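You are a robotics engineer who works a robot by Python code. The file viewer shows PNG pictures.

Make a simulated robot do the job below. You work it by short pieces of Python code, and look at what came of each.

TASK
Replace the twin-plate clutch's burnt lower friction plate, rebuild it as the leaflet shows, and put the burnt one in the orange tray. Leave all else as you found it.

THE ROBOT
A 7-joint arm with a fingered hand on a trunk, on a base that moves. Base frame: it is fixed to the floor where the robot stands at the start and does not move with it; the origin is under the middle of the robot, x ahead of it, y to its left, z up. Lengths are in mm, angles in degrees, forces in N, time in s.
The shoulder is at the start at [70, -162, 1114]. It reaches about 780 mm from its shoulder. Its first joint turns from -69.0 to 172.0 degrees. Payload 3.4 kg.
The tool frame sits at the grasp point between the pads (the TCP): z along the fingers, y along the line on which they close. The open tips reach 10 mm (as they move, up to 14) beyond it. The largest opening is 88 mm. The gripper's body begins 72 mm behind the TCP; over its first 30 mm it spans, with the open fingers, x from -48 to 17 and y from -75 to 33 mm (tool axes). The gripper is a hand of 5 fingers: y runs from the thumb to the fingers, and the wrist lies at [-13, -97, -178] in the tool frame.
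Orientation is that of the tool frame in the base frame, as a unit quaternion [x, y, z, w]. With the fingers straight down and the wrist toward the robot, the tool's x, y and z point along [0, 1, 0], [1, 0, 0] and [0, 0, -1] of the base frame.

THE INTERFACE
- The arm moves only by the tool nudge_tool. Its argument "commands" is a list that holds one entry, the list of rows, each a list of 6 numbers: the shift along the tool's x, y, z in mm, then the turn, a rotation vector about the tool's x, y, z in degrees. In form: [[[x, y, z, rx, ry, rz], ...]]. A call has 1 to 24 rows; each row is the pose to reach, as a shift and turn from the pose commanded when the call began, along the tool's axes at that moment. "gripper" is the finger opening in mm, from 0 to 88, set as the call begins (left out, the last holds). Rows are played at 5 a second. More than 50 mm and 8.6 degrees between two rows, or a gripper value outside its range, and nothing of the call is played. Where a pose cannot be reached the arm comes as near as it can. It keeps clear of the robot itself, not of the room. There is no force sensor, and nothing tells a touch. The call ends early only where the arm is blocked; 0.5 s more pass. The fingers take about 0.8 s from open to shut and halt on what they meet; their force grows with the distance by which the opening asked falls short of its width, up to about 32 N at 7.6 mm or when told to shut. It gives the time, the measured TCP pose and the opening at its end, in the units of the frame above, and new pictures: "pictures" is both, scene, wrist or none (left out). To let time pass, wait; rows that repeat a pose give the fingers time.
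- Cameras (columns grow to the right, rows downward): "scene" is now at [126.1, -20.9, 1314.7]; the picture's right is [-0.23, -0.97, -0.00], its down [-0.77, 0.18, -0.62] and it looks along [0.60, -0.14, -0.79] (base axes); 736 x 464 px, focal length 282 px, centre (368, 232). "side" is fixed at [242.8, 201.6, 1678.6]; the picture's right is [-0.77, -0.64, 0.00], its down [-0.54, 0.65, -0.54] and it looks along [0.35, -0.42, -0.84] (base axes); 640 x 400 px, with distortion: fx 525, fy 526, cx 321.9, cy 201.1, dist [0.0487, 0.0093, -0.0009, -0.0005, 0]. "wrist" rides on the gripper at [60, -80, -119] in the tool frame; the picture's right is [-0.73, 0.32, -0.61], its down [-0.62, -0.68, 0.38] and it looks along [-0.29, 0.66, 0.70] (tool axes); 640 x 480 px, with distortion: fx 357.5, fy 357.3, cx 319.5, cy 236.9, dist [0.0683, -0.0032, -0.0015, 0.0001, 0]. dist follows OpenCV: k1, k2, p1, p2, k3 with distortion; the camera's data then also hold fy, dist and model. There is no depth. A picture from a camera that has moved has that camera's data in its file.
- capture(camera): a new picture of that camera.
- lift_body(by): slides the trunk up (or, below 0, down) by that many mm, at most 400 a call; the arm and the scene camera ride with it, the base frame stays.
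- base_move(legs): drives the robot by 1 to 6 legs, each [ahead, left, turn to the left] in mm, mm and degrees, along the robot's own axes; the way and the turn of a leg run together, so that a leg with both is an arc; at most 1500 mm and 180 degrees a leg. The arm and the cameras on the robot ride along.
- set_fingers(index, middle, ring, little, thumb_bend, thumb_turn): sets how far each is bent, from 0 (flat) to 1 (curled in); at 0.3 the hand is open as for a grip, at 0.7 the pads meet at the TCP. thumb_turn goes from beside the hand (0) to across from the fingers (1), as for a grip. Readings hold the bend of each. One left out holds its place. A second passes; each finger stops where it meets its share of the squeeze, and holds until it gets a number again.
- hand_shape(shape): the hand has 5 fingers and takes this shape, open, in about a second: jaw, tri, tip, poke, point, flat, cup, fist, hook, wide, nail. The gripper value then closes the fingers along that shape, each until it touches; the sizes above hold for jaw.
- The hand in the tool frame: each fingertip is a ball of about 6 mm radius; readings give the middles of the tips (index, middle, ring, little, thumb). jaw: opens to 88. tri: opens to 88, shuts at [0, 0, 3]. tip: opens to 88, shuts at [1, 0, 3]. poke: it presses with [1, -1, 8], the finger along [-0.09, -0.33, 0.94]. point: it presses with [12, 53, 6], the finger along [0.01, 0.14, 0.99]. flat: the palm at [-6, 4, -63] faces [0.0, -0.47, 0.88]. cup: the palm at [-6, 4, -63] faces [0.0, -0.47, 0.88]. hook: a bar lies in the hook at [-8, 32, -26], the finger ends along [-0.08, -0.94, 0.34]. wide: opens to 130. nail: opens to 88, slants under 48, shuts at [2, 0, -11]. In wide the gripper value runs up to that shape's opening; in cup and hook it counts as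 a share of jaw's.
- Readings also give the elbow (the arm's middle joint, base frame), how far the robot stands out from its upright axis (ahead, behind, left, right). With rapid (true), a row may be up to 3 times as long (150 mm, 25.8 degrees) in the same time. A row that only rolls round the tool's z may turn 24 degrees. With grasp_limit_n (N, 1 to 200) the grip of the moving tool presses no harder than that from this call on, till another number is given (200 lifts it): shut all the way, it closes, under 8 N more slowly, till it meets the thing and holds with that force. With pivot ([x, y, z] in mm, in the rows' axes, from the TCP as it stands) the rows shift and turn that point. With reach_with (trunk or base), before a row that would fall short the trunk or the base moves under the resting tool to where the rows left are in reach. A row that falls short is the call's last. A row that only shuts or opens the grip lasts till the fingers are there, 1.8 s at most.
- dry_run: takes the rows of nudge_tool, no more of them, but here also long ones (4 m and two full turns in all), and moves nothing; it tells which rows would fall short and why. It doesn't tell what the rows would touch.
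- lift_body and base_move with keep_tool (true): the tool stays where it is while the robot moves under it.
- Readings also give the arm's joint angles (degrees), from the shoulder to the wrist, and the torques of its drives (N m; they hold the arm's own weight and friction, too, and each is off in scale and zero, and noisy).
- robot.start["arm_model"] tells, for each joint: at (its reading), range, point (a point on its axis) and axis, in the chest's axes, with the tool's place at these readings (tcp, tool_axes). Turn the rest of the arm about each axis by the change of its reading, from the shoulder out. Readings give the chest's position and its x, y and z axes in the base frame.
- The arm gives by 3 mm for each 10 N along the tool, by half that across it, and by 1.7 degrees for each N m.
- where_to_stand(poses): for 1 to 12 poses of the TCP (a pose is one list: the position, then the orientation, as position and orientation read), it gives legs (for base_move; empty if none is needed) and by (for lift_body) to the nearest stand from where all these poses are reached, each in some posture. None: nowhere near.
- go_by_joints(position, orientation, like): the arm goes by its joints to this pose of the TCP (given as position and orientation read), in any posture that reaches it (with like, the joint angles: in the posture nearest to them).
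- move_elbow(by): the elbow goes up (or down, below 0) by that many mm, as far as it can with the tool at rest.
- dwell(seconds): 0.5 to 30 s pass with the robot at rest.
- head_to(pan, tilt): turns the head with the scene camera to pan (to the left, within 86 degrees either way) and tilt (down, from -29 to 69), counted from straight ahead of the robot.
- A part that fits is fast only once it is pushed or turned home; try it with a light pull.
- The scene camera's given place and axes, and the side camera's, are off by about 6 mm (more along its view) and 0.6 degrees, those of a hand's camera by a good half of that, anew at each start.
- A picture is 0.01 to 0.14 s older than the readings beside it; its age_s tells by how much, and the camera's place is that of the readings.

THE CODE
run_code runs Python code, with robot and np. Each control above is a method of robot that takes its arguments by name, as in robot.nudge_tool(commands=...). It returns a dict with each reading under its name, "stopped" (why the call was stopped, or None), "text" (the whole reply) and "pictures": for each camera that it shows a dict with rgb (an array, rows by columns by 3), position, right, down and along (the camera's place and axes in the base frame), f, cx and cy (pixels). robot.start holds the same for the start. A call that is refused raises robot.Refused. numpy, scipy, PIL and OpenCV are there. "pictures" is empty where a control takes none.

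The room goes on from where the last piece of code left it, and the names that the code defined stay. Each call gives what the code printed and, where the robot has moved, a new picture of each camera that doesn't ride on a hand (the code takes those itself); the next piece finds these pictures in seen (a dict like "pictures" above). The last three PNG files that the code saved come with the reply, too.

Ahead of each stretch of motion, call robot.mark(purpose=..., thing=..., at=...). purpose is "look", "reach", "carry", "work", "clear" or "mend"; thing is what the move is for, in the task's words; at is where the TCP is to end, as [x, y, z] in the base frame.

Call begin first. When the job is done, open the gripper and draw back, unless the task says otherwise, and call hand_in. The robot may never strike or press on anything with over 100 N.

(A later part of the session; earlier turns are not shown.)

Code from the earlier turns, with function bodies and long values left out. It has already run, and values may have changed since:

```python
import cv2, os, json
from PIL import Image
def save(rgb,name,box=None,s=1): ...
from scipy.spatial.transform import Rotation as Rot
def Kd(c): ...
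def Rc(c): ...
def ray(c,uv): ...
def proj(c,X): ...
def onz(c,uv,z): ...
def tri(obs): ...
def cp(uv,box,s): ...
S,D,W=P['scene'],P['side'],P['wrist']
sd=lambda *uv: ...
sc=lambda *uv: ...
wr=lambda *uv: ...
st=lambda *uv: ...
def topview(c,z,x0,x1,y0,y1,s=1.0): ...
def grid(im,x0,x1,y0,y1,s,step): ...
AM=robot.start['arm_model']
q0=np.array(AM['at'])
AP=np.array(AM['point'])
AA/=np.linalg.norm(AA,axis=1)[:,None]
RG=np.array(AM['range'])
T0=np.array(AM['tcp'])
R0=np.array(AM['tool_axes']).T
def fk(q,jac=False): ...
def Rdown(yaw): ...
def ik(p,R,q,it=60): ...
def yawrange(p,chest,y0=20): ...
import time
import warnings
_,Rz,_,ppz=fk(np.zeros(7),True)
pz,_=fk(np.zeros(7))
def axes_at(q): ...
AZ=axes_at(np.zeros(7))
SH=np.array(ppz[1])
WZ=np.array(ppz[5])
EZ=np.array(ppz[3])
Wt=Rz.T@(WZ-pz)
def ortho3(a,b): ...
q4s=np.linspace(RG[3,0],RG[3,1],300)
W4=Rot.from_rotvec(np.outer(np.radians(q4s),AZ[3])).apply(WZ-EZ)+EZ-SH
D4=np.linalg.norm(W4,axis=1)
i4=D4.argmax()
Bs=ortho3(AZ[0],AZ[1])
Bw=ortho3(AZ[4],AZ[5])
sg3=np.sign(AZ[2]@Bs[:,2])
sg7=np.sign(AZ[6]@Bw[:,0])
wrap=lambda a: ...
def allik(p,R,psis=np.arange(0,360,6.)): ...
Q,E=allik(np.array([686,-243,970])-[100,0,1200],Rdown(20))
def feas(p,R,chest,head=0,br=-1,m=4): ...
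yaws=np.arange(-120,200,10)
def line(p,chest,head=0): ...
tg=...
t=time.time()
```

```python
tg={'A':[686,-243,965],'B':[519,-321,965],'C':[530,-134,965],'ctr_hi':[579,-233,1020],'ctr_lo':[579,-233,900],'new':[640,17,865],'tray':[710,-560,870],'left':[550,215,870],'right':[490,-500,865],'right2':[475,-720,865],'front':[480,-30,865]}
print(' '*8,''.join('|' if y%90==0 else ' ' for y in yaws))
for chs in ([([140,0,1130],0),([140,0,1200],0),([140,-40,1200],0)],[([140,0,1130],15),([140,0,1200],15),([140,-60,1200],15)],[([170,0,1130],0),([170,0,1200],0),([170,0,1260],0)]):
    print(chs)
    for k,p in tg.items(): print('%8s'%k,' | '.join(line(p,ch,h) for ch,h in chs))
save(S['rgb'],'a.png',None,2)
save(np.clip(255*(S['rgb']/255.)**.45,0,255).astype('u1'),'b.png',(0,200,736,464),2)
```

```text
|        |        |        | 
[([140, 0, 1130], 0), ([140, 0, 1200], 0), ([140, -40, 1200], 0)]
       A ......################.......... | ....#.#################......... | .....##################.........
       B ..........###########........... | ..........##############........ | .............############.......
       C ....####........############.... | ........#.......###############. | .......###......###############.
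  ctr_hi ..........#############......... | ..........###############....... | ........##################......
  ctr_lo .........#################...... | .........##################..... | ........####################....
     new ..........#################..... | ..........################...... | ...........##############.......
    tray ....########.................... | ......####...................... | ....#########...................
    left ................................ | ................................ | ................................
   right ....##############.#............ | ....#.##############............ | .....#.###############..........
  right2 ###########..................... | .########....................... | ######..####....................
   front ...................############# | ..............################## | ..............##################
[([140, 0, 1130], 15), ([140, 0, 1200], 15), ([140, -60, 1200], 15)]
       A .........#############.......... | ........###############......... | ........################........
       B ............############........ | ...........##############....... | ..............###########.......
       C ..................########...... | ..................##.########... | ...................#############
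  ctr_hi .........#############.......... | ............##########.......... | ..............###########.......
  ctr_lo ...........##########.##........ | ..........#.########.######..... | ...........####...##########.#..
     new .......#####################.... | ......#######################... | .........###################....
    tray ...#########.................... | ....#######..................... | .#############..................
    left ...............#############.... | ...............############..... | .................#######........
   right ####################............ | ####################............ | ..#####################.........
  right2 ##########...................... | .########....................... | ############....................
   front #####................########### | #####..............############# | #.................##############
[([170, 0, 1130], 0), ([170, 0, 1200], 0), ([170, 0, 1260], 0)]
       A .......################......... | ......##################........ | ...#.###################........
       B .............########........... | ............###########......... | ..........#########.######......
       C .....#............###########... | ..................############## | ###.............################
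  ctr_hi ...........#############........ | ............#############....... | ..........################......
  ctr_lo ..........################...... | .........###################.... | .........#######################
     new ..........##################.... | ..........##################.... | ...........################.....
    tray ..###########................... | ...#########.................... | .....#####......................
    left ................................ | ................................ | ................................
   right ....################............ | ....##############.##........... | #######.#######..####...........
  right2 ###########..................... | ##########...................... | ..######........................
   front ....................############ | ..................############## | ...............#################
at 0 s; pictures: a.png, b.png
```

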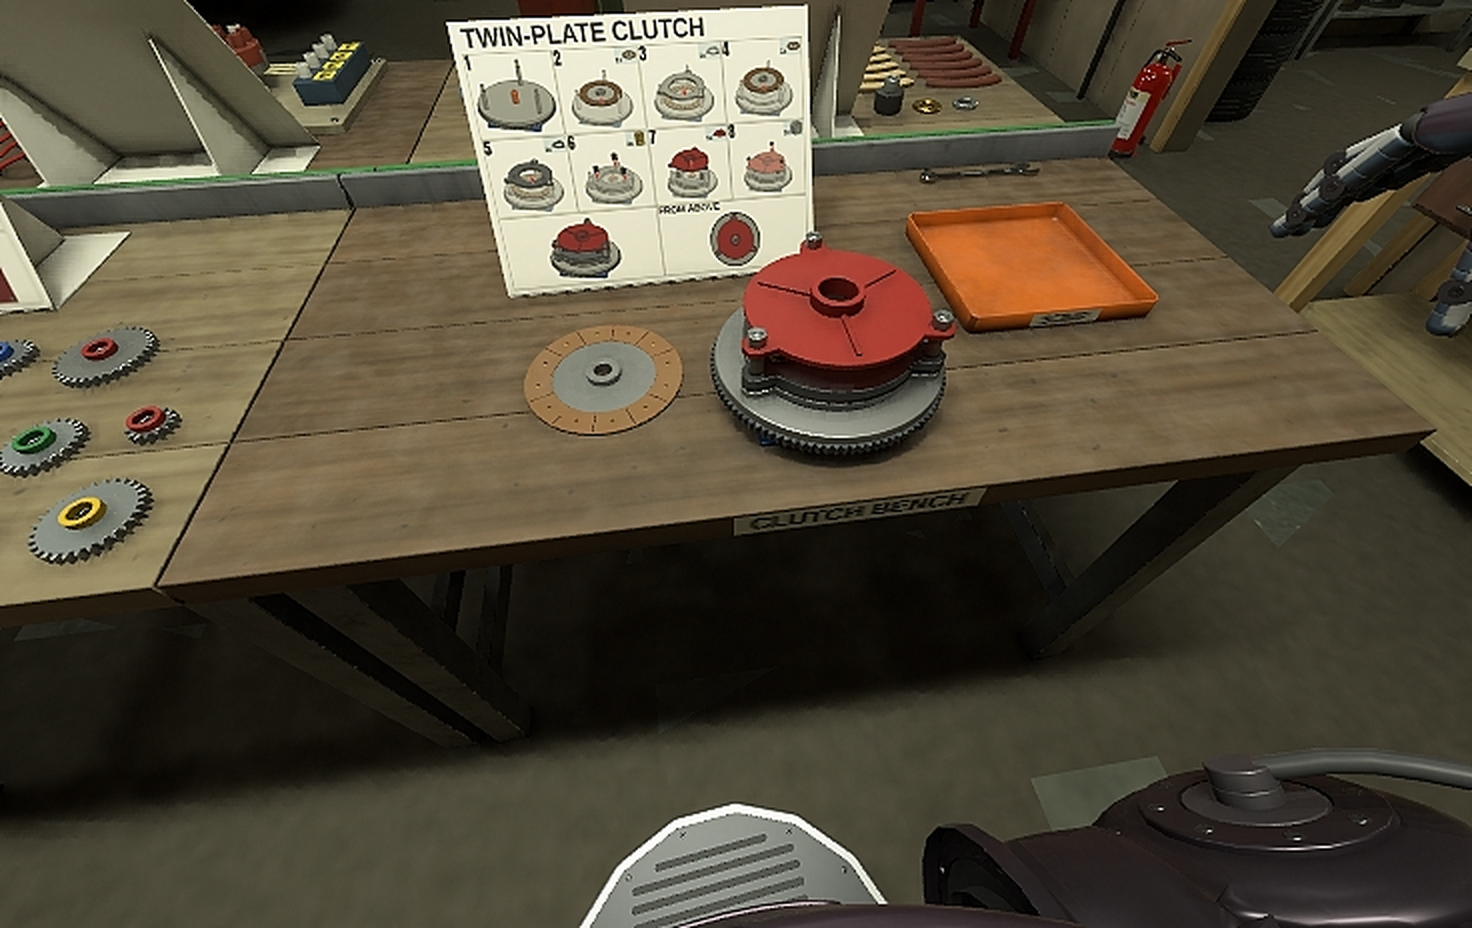

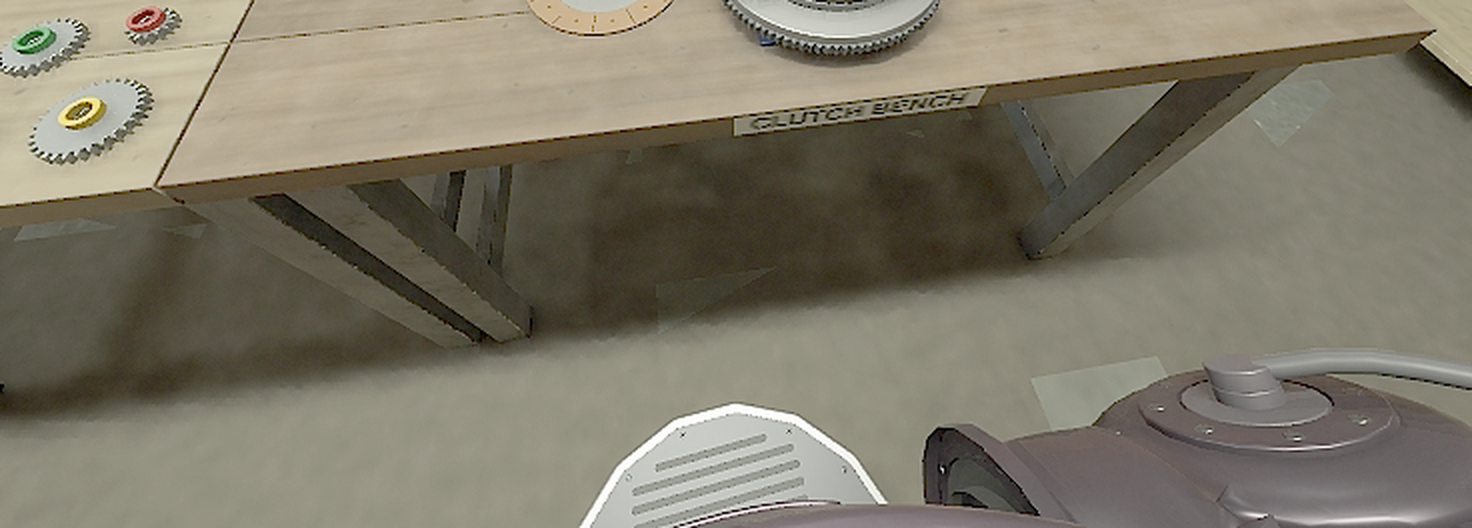

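```python
from scipy.spatial.transform import Slerp
LOG=[]; PICS={'S0':S,'D0':D,'W0':W}
class St: pass
st_=St(); st_.r=robot.start
def pose(r=None):
    r=r or st_.r; return np.array(r['position'],float),Rot.from_quat(r['orientation']).as_matrix()
def yawof(R): return np.degrees(np.arctan2(R[1,1],R[0,1]))
def upd(r,quiet=False):
    st_.r=r; LOG.append({k:v for k,v in r.items() if k not in('pictures','text')})
    p,R=pose(r)
    if not quiet: print('t=%.1f'%r['time'],'p',p,'yaw %.1f'%yawof(R),'z-ax',R[:2,2]*57.3,'gap',r['finger_gap'],'q',r['joint angles'],'STOP' if r['stopped'] else '',r['stopped'] or '')
    return r
W['tp'],W['tR']=pose(robot.start)
def snap(name,cam='wrist'):
    r=robot.capture(camera=cam); c=r['pictures'][cam]; c['tp'],c['tR']=pose(r if 'position' in r else None); c['tips']=np.array(st_.r['fingertips']); PICS[name]=c; return c
quat=lambda R:[float(x) for x in Rot.from_matrix(R).as_quat()]
def mark(p,t,at): robot.mark(purpose=p,thing=t,at=[float(round(x,1)) for x in at])
H1=np.array([590,-250,1060.])
Q,E,mg=feas(H1,Rdown(35),np.array([110,-20,1240.])); print(np.c_[Q,E,mg])
mark('reach','nut',H1)
r=upd(robot.base_move(legs=[[110,-20,0]])); print(r['text'])
PICS['S1']=r['pictures']['scene']
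r=upd(robot.lift_body(by=128)); print(r['text'])
```

```text
[[ 130.75   64.43 -142.59  113.09   95.59  -33.5     7.05  198.07 -430.26   80.99    4.41]
 [ 119.78   68.8  -127.39  113.09   91.36  -40.6     7.77  194.34 -438.95   51.89   19.61]
 [ 103.58   71.63 -107.    113.09   87.76  -47.72    7.69  192.16 -443.8    21.76   30.91]
 [  83.77   72.18  -83.03  113.09   84.49  -54.82    7.08  191.57 -444.72   -8.82   26.18]
 [  65.57   70.24  -60.66  113.09   81.37  -61.88    6.05  192.58 -441.67  -39.25   19.12]
 [  52.43   66.43  -43.32  113.09   78.29  -68.89    4.67  195.18 -434.74  -68.93   12.11]
 [  44.     61.5   -30.62  113.09   75.16  -75.82    2.96  199.3  -424.04  -97.3     5.18]]
t=1.6 p [ 440.8 -460.  1125.1] yaw 0.2 z-ax [-0.    0.16] gap 87.6 q [22.8, 146.8, -39.2, 108.8, -23.2, 40.7, 150.1]  
time: 1.6
position: [440.8, -460.0, 1125.1]
orientation: [0.706, 0.708, 0.001, -0.001]
finger_gap: 87.6
shape: jaw
bend: [0.3, 0.3, 0.3, 0.3, 0.3, 0.97]
fingertips: [[5.1, 49.2, 1.7], [-8.6, 50.0, 2.7], [-23.3, 50.0, 0.1], [-36.9, 48.4, -15.9], [-0.2, -49.8, 1.6]]
joint angles: [22.8, 146.8, -39.2, 108.8, -23.2, 40.7, 150.1]
joint torques: [0.83, 6.94, 0.1, -3.22, 0.23, -0.42, 0.02]
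elbow: [107.8, -366.4, 1352.4]
trunk travel left (down, up): [-600.0, 340.0]
robot x, y, heading: [112.5, -20.9, 0.0]
stands out: [391.0, 261.0, 261.0, 504.0]
chest position: [114.6, -23.3, 1114.1]
chest axes: [[1.0, 0.0018, -0.0003], [-0.0018, 1.0, 0.0024], [0.0003, -0.0024, 1.0]]
head pan, tilt: [-13.2, 52.0]
t=3.8 p [ 441.2 -459.9 1251.2] yaw 0.2 z-ax [-0.    0.16] gap 87.6 q [22.9, 146.7, -39.2, 108.9, -23.4, 40.6, 150.2]  
time: 3.8
position: [441.2, -459.9, 1251.2]
orientation: [0.706, 0.708, 0.001, -0.001]
finger_gap: 87.6
shape: jaw
bend: [0.3, 0.3, 0.3, 0.3, 0.3, 0.97]
fingertips: [[5.1, 49.2, 1.7], [-8.6, 50.0, 2.7], [-23.3, 50.0, 0.1], [-36.9, 48.4, -15.9], [-0.2, -49.8, 1.6]]
joint angles: [22.9, 146.7, -39.2, 108.9, -23.4, 40.6, 150.2]
joint torques: [0.38, 6.8, 0.29, -3.2, 0.29, -0.34, -0.01]
elbow: [107.7, -366.1, 1476.8]
trunk travel left (down, up): [-728.0, 212.0]
robot x, y, heading: [112.6, -20.9, 0.0]
stands out: [390.0, 261.0, 261.0, 504.0]
chest position: [113.7, -23.3, 1242.2]
chest axes: [[1.0, 0.0017, 0.0004], [-0.0017, 1.0, 0.0023], [-0.0004, -0.0023, 1.0]]
head pan, tilt: [-13.2, 52.0]
at 4 s; pictures: scene, side
```

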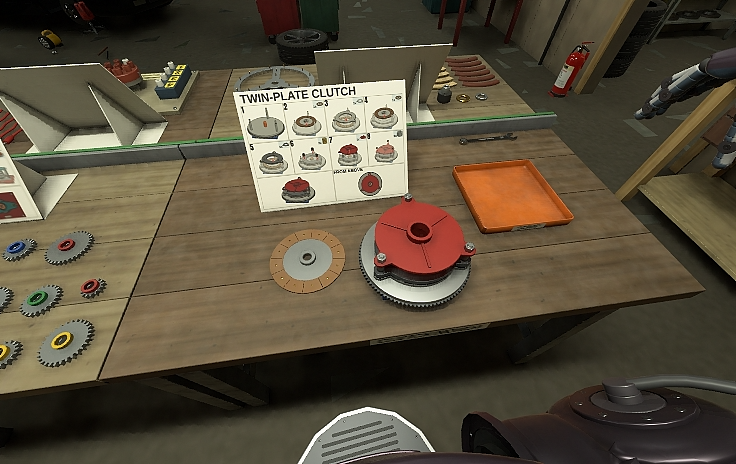

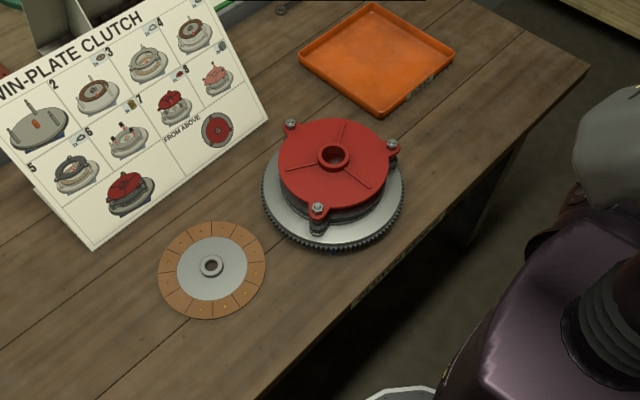

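```python
PICS['S2']=seen['scene']; PICS['D2']=seen['side']
snap('W1')
def chest(): return np.array(st_.r['chest position'],float)
H1=np.array([640,-250,1075.]); R1=Rdown(25)
Q,E,mg=feas(H1,R1,chest()); qb=Q[mg.argmax()]; print(qb)
qa=np.array(st_.r['joint angles'])
for s in np.linspace(0,1,11):
    p,R=fk(qa+(qb-qa)*s); print(p+chest(),R[:,2])
```

```text
[ 102.38   64.39 -104.1   105.51   82.53  -50.3    20.  ]
[ 440.89 -458.27 1253.55] [-0. -0. -1.]
[ 467.16 -469.8  1248.26] [ 0.26  0.11 -0.96]
[ 494.55 -484.79 1241.08] [ 0.47  0.17 -0.86]
[ 523.37 -498.03 1226.18] [ 0.61  0.18 -0.77]
[ 554.77 -502.05 1201.68] [ 0.67  0.18 -0.72]
[ 588.3  -490.16 1170.24] [ 0.67  0.17 -0.72]
[ 620.59 -459.27 1137.35] [ 0.61  0.19 -0.77]
[ 646.01 -411.62 1108.71] [ 0.49  0.2  -0.85]
[ 659.01 -354.37 1088.08] [ 0.33  0.2  -0.92]
[ 656.7  -297.38 1076.87] [ 0.16  0.13 -0.98]
[ 640.04 -250.   1075.07] [-0.  0. -1.]
at 4 s; pictures: none, as the robot has not moved
```

```python
mark('reach','nut',H1)
r=upd(robot.go_by_joints(position=H1.tolist(),orientation=quat(R1),like=qb.tolist()))
c=snap('W2'); save(c['rgb'],'a.png',None,2); save(PICS['W1']['rgb'],'b.png',None,2)
```

```text
t=7.3 p [ 639.2 -250.1 1074.6] yaw 24.9 z-ax [ 0.1  -0.06] gap 88.0 q [88.9, 65.0, -86.4, 106.0, 78.7, -57.4, 19.2]
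at 7 s; pictures: scene, side, a.png, b.png
```

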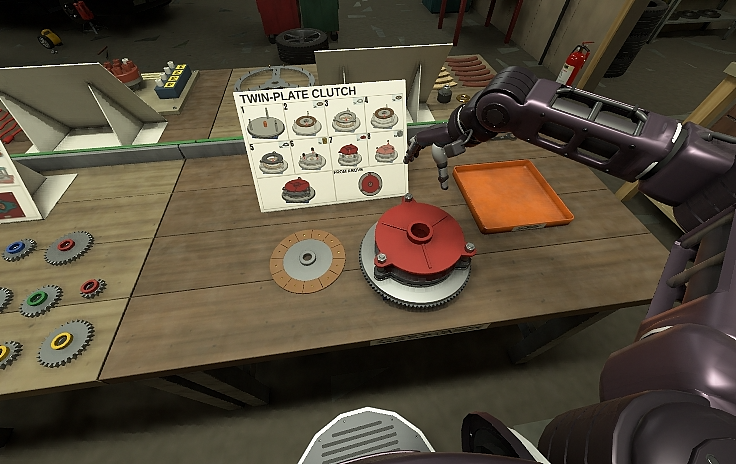

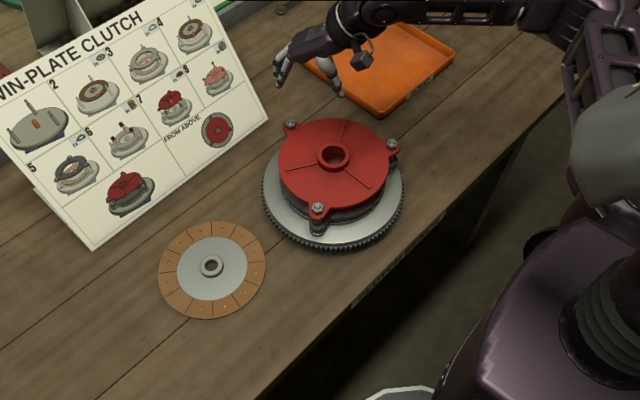

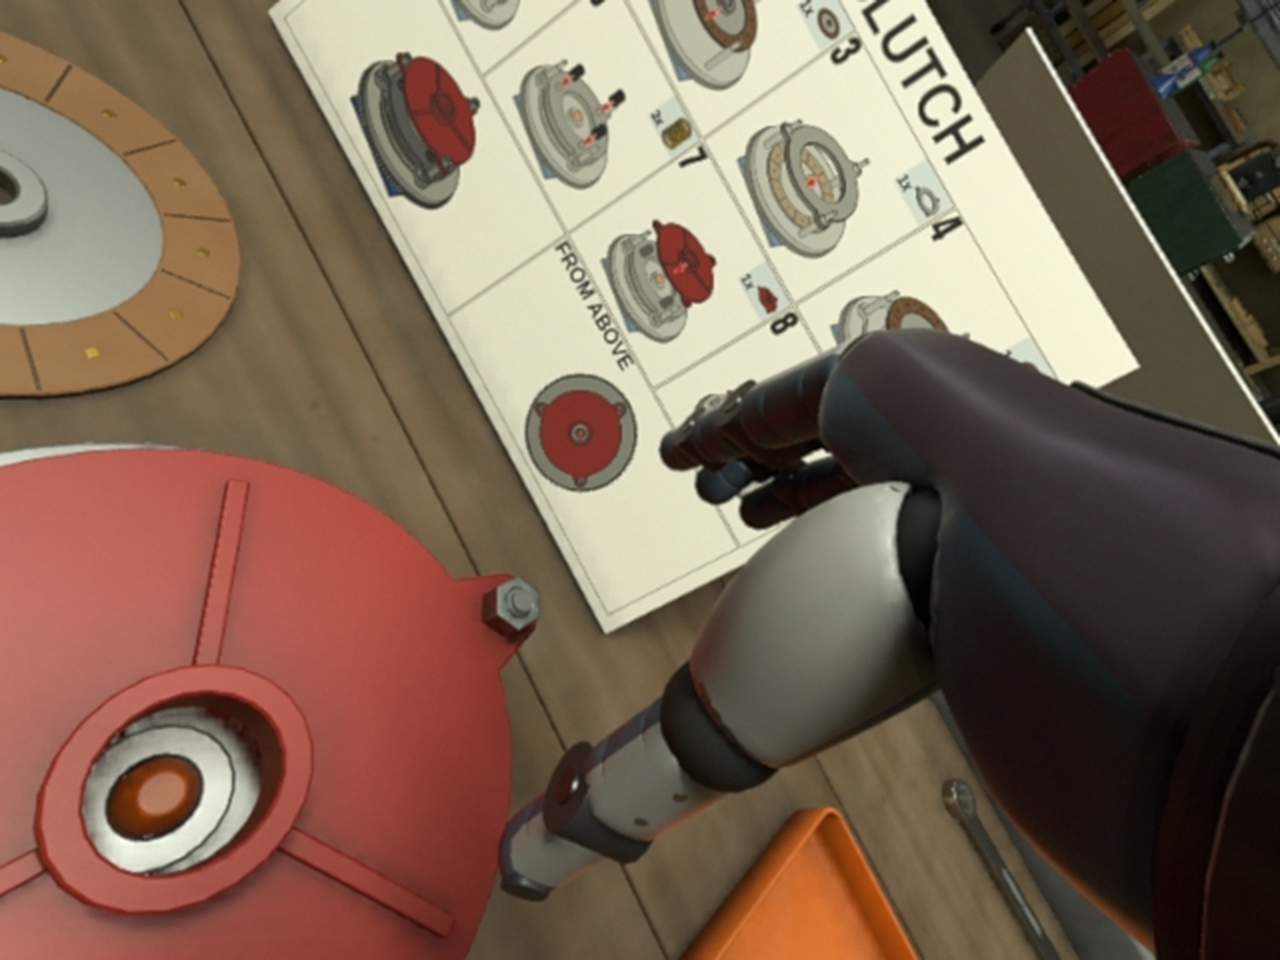

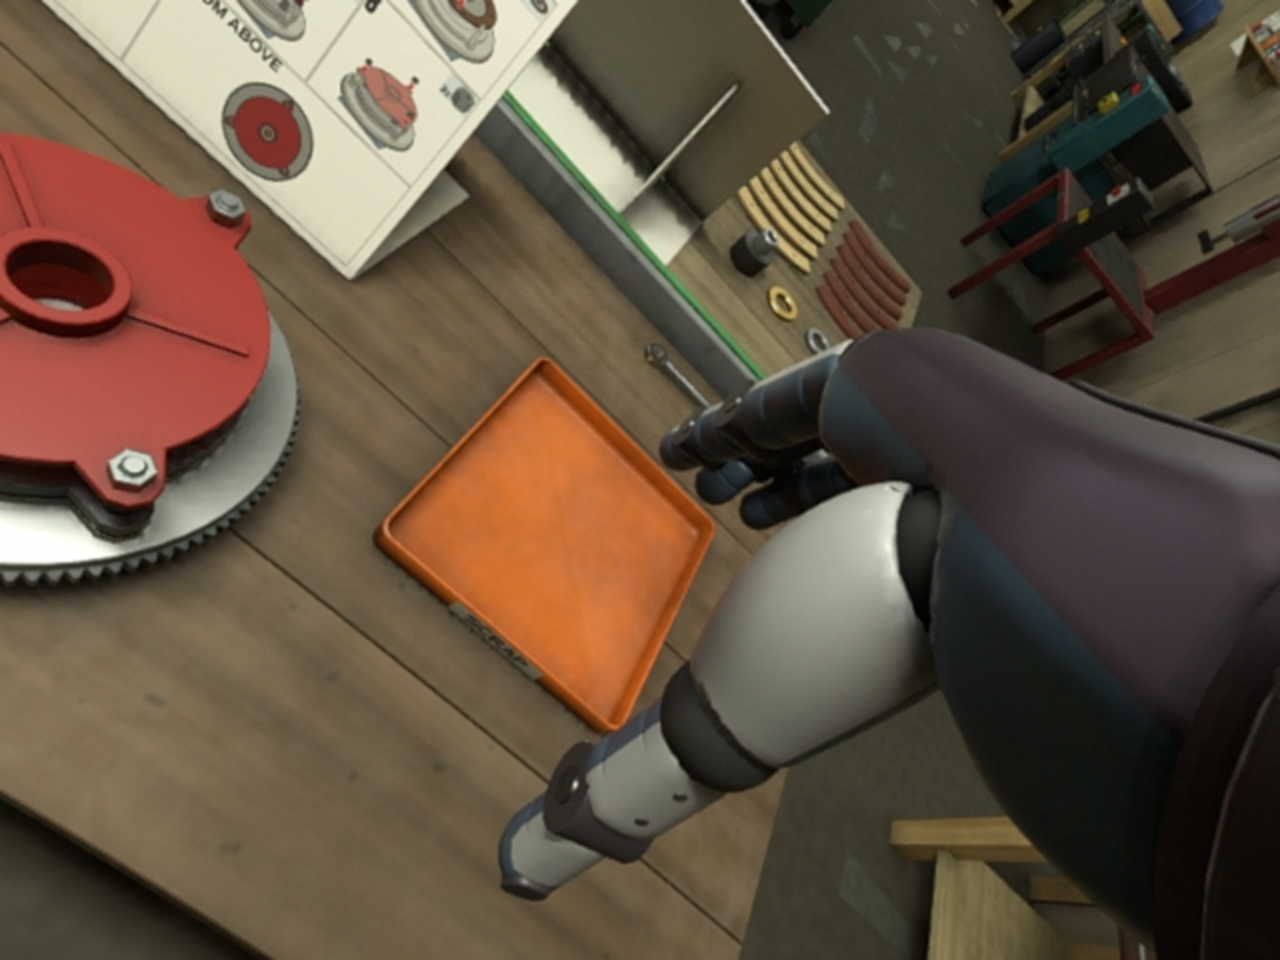

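```python
def rotcrop(rgb,cen,ang,s,size):
    M=cv2.getRotationMatrix2D(tuple(map(float,cen)),ang,s); M[:,2]+=np.array(size)/2-np.array(cen)
    return cv2.warpAffine(rgb,M,size,flags=cv2.INTER_LANCZOS4)
Image.fromarray(rotcrop(PICS['W2']['rgb'],(330,95),62,4.5,(1300,1400))).save('a.png')
Image.fromarray(rotcrop(PICS['W1']['rgb'],(195,52),42,10,(1000,800))).save('b.png')
def zoom(c,uv,half=30,s=10,pts=None):
    u,v=int(round(uv[0])),int(round(uv[1])); box=(u-half,v-half,u+half,v+half)
    im=np.array(Image.fromarray(c['rgb']).crop(box).resize((2*half*s,2*half*s),Image.BICUBIC))
    if pts is not None:
        for p in np.reshape(pts,(-1,2)):
            q=(p-box[:2]+.5)*s-.5; cv2.circle(im,(int(round(q[0])),int(round(q[1]))),2,(0,255,0),-1)
    cv2.putText(im,'%d,%d x%d'%(box[0],box[1],s),(3,14),0,.5,(255,255,0),1)
    return im
def sheet(ims,name,n=3):
    ims=list(ims)
    while len(ims)%n and len(ims)>n: ims.append(np.zeros_like(ims[0]))
    Image.fromarray(np.vstack([np.hstack(ims[i:i+n]) for i in range(0,len(ims),n)])).save(name)
sheet([zoom(PICS['W2'],(257,302),20,12),zoom(PICS['W1'],(114,103),20,12),zoom(PICS['W1'],(66,234),20,12),zoom(PICS['W0'],(195,118),20,12),zoom(PICS['W0'],(216,6),20,12),zoom(PICS['D2'],(290,123),20,12)],'c.png')
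```

```text
at 7 s; pictures: a.png, b.png, c.png
```

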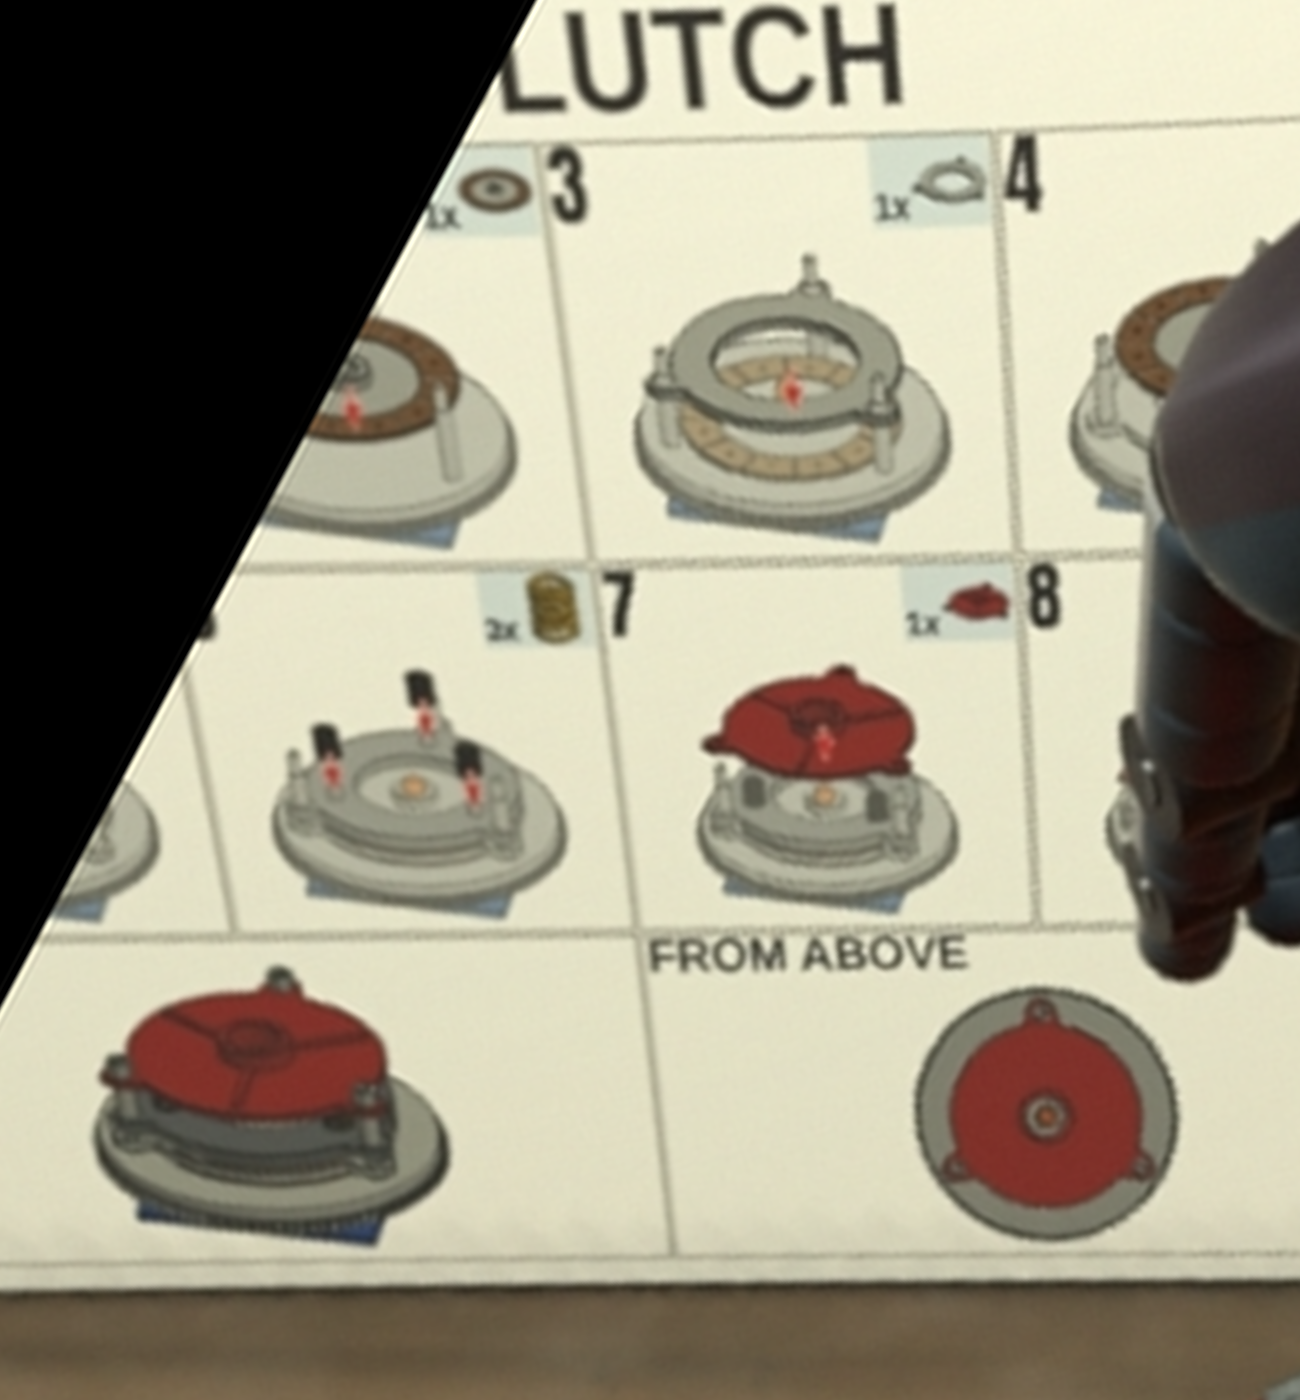

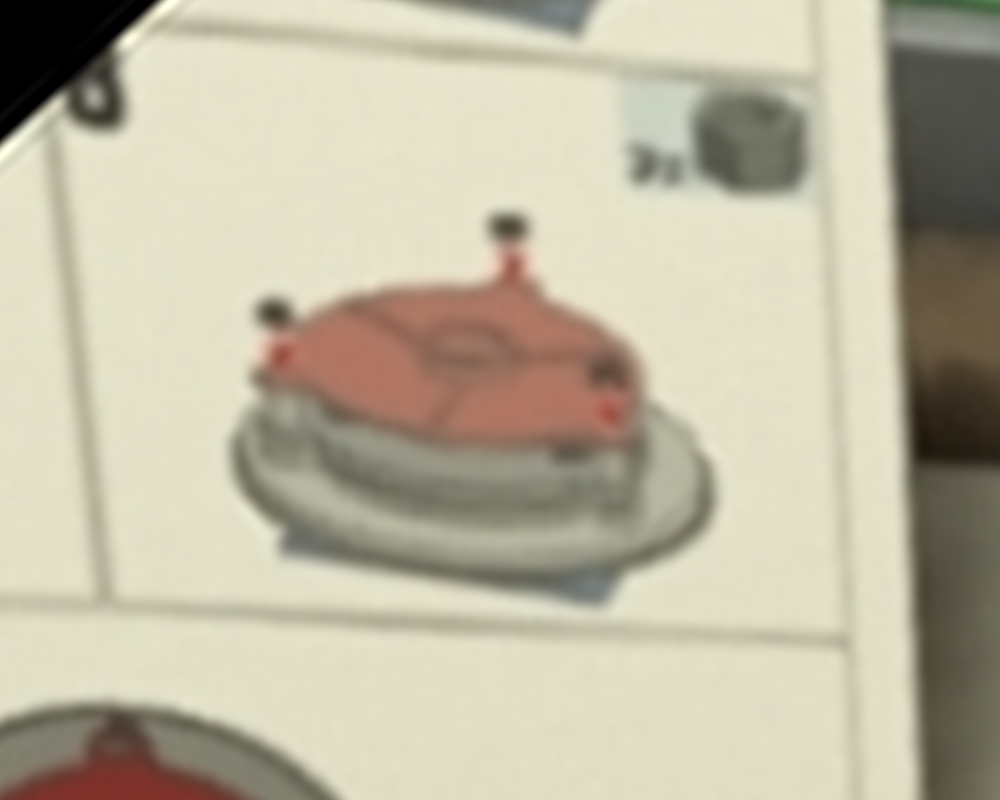

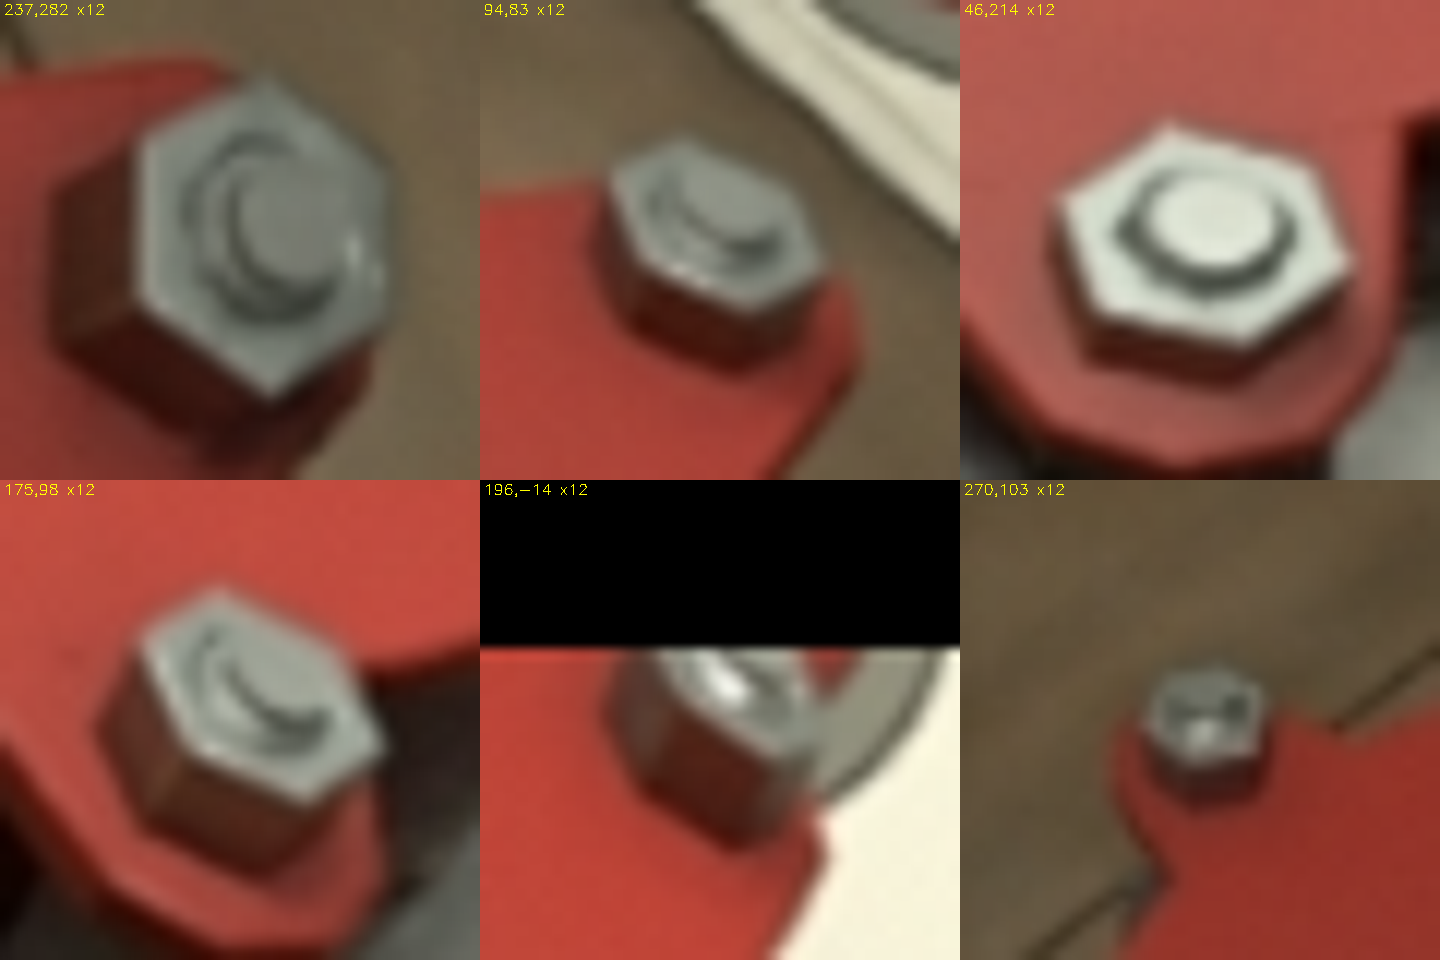

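```python
for k in PICS:
    c=PICS[k]
    if 'raw' not in c: c['raw']=(np.array(c['position'],float),Rc(c))
# nominal hand-eye
for k in ('W0','W1','W2'):
    c=PICS[k]; print(c['tR'].T@(c['raw'][0]-c['tp']),(c['raw'][1]@c['tR']).ravel())
CAL={'W':np.zeros(6),'S':np.zeros(6),'D':np.zeros(6)}; PN={}
def setcam(c,d,dn=np.zeros(6)):
    p,R=c['raw']; e=d+dn
    R2=Rot.from_rotvec(np.radians(e[3:])).as_matrix()@R; c['position']=p+R.T@e[:3]; c['right'],c['down'],c['along']=R2
def applycal():
    for k,c in PICS.items():
        if 'raw' not in c: c['raw']=(np.array(c['position'],float),Rc(c))
        setcam(c,CAL[k[0]],PN.get(k,np.zeros(6)))
def fproj(c,X):
    K,d=Kd(c); Q=(np.asarray(X,float)-c['position'])@np.array([c['right'],c['down'],c['along']]).T; x=Q[...,0]/Q[...,2]; y=Q[...,1]/Q[...,2]; r2=x*x+y*y
    f=1+d[0]*r2+d[1]*r2**2+d[4]*r2**3
    uv=np.stack([K[0,0]*(x*f+2*d[2]*x*y+d[3]*(r2+2*x*x))+K[0,2],K[1,1]*(y*f+d[2]*(r2+2*y*y)+2*d[3]*x*y)+K[1,2]],-1)
    uv[(Q[...,2]<1)|(r2>4)]=-99
    return uv
def planeview(c,o,eu,ev,w,h,s):
    U,V=np.meshgrid(np.arange(int(w*s))/s,np.arange(int(h*s))/s); uv=fproj(c,o+U[...,None]*eu+V[...,None]*ev).astype('f4')
    H,Wd=c['rgb'].shape[:2]
    return cv2.remap(c['rgb'],uv[...,0],uv[...,1],cv2.INTER_CUBIC),(uv[...,0]>2)&(uv[...,0]<Wd-3)&(uv[...,1]>2)&(uv[...,1]<H-3)
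BL=tri([(D,(92.5,251)),(S,cp((245,893),(215,0),6)),(PICS['W2'],wr(270,12))])
BR=tri([(D,(268,119)),(PICS['W1'],wr(352,279)),(PICS['W2'],wr(607,633)),(W,wr(499,139))])
TR=tri([(S,cp((1134,14),(215,0),6)),(PICS['W2'],wr(1139,366))])
print(BL,BR,TR)
eu=BR[0]-BL[0]; LW=np.linalg.norm(eu); eu/=LW; ev=BR[0]-TR[0]; ev-=eu*(ev@eu); LH=np.linalg.norm(ev); ev/=LH; print(LW,LH)
LEAF=(BL[0]-ev*(LH+10)-eu*10,eu,ev,LW+20,LH+20)
sheet([planeview(PICS[k],*LEAF,1.3)[0] for k in ('W0','W1','W2','D0','S0','S1')],'a.png')
c=PICS['W2']; tips=c['tp']+c['tips']@c['tR'].T
sheet([zoom(c,(355,235),45,7,fproj(c,tips)),zoom(c,(270,425),45,7,fproj(c,tips))],'b.png',2)
```

```text
[  59.54  -78.6  -119.63] [-0.73  0.32 -0.61 -0.62 -0.68  0.38 -0.29  0.66  0.7 ]
[  57.97  -79.84 -120.24] [-0.73  0.32 -0.61 -0.62 -0.68  0.38 -0.29  0.66  0.7 ]
[  59.24  -79.44 -119.19] [-0.73  0.32 -0.61 -0.62 -0.68  0.38 -0.29  0.66  0.7 ]
(array([826.42, 127.04, 853.61]), [array([-1.1, -0.6]), array([0.5, 0.1]), array([-1.8, -0.2])]) (array([ 800.98, -295.42,  853.03]), [array([-0.7, -1.6]), array([-1.8,  0.3]), array([1.1, 0.4]), array([-0.9,  0.8])]) (array([ 962.69, -307.43, 1113.41]), [array([-0.2,  0.9]), array([ 2.3, -0.5])])
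423.2282267441027 306.73375966044483
at 7 s; pictures: a.png, b.png
```

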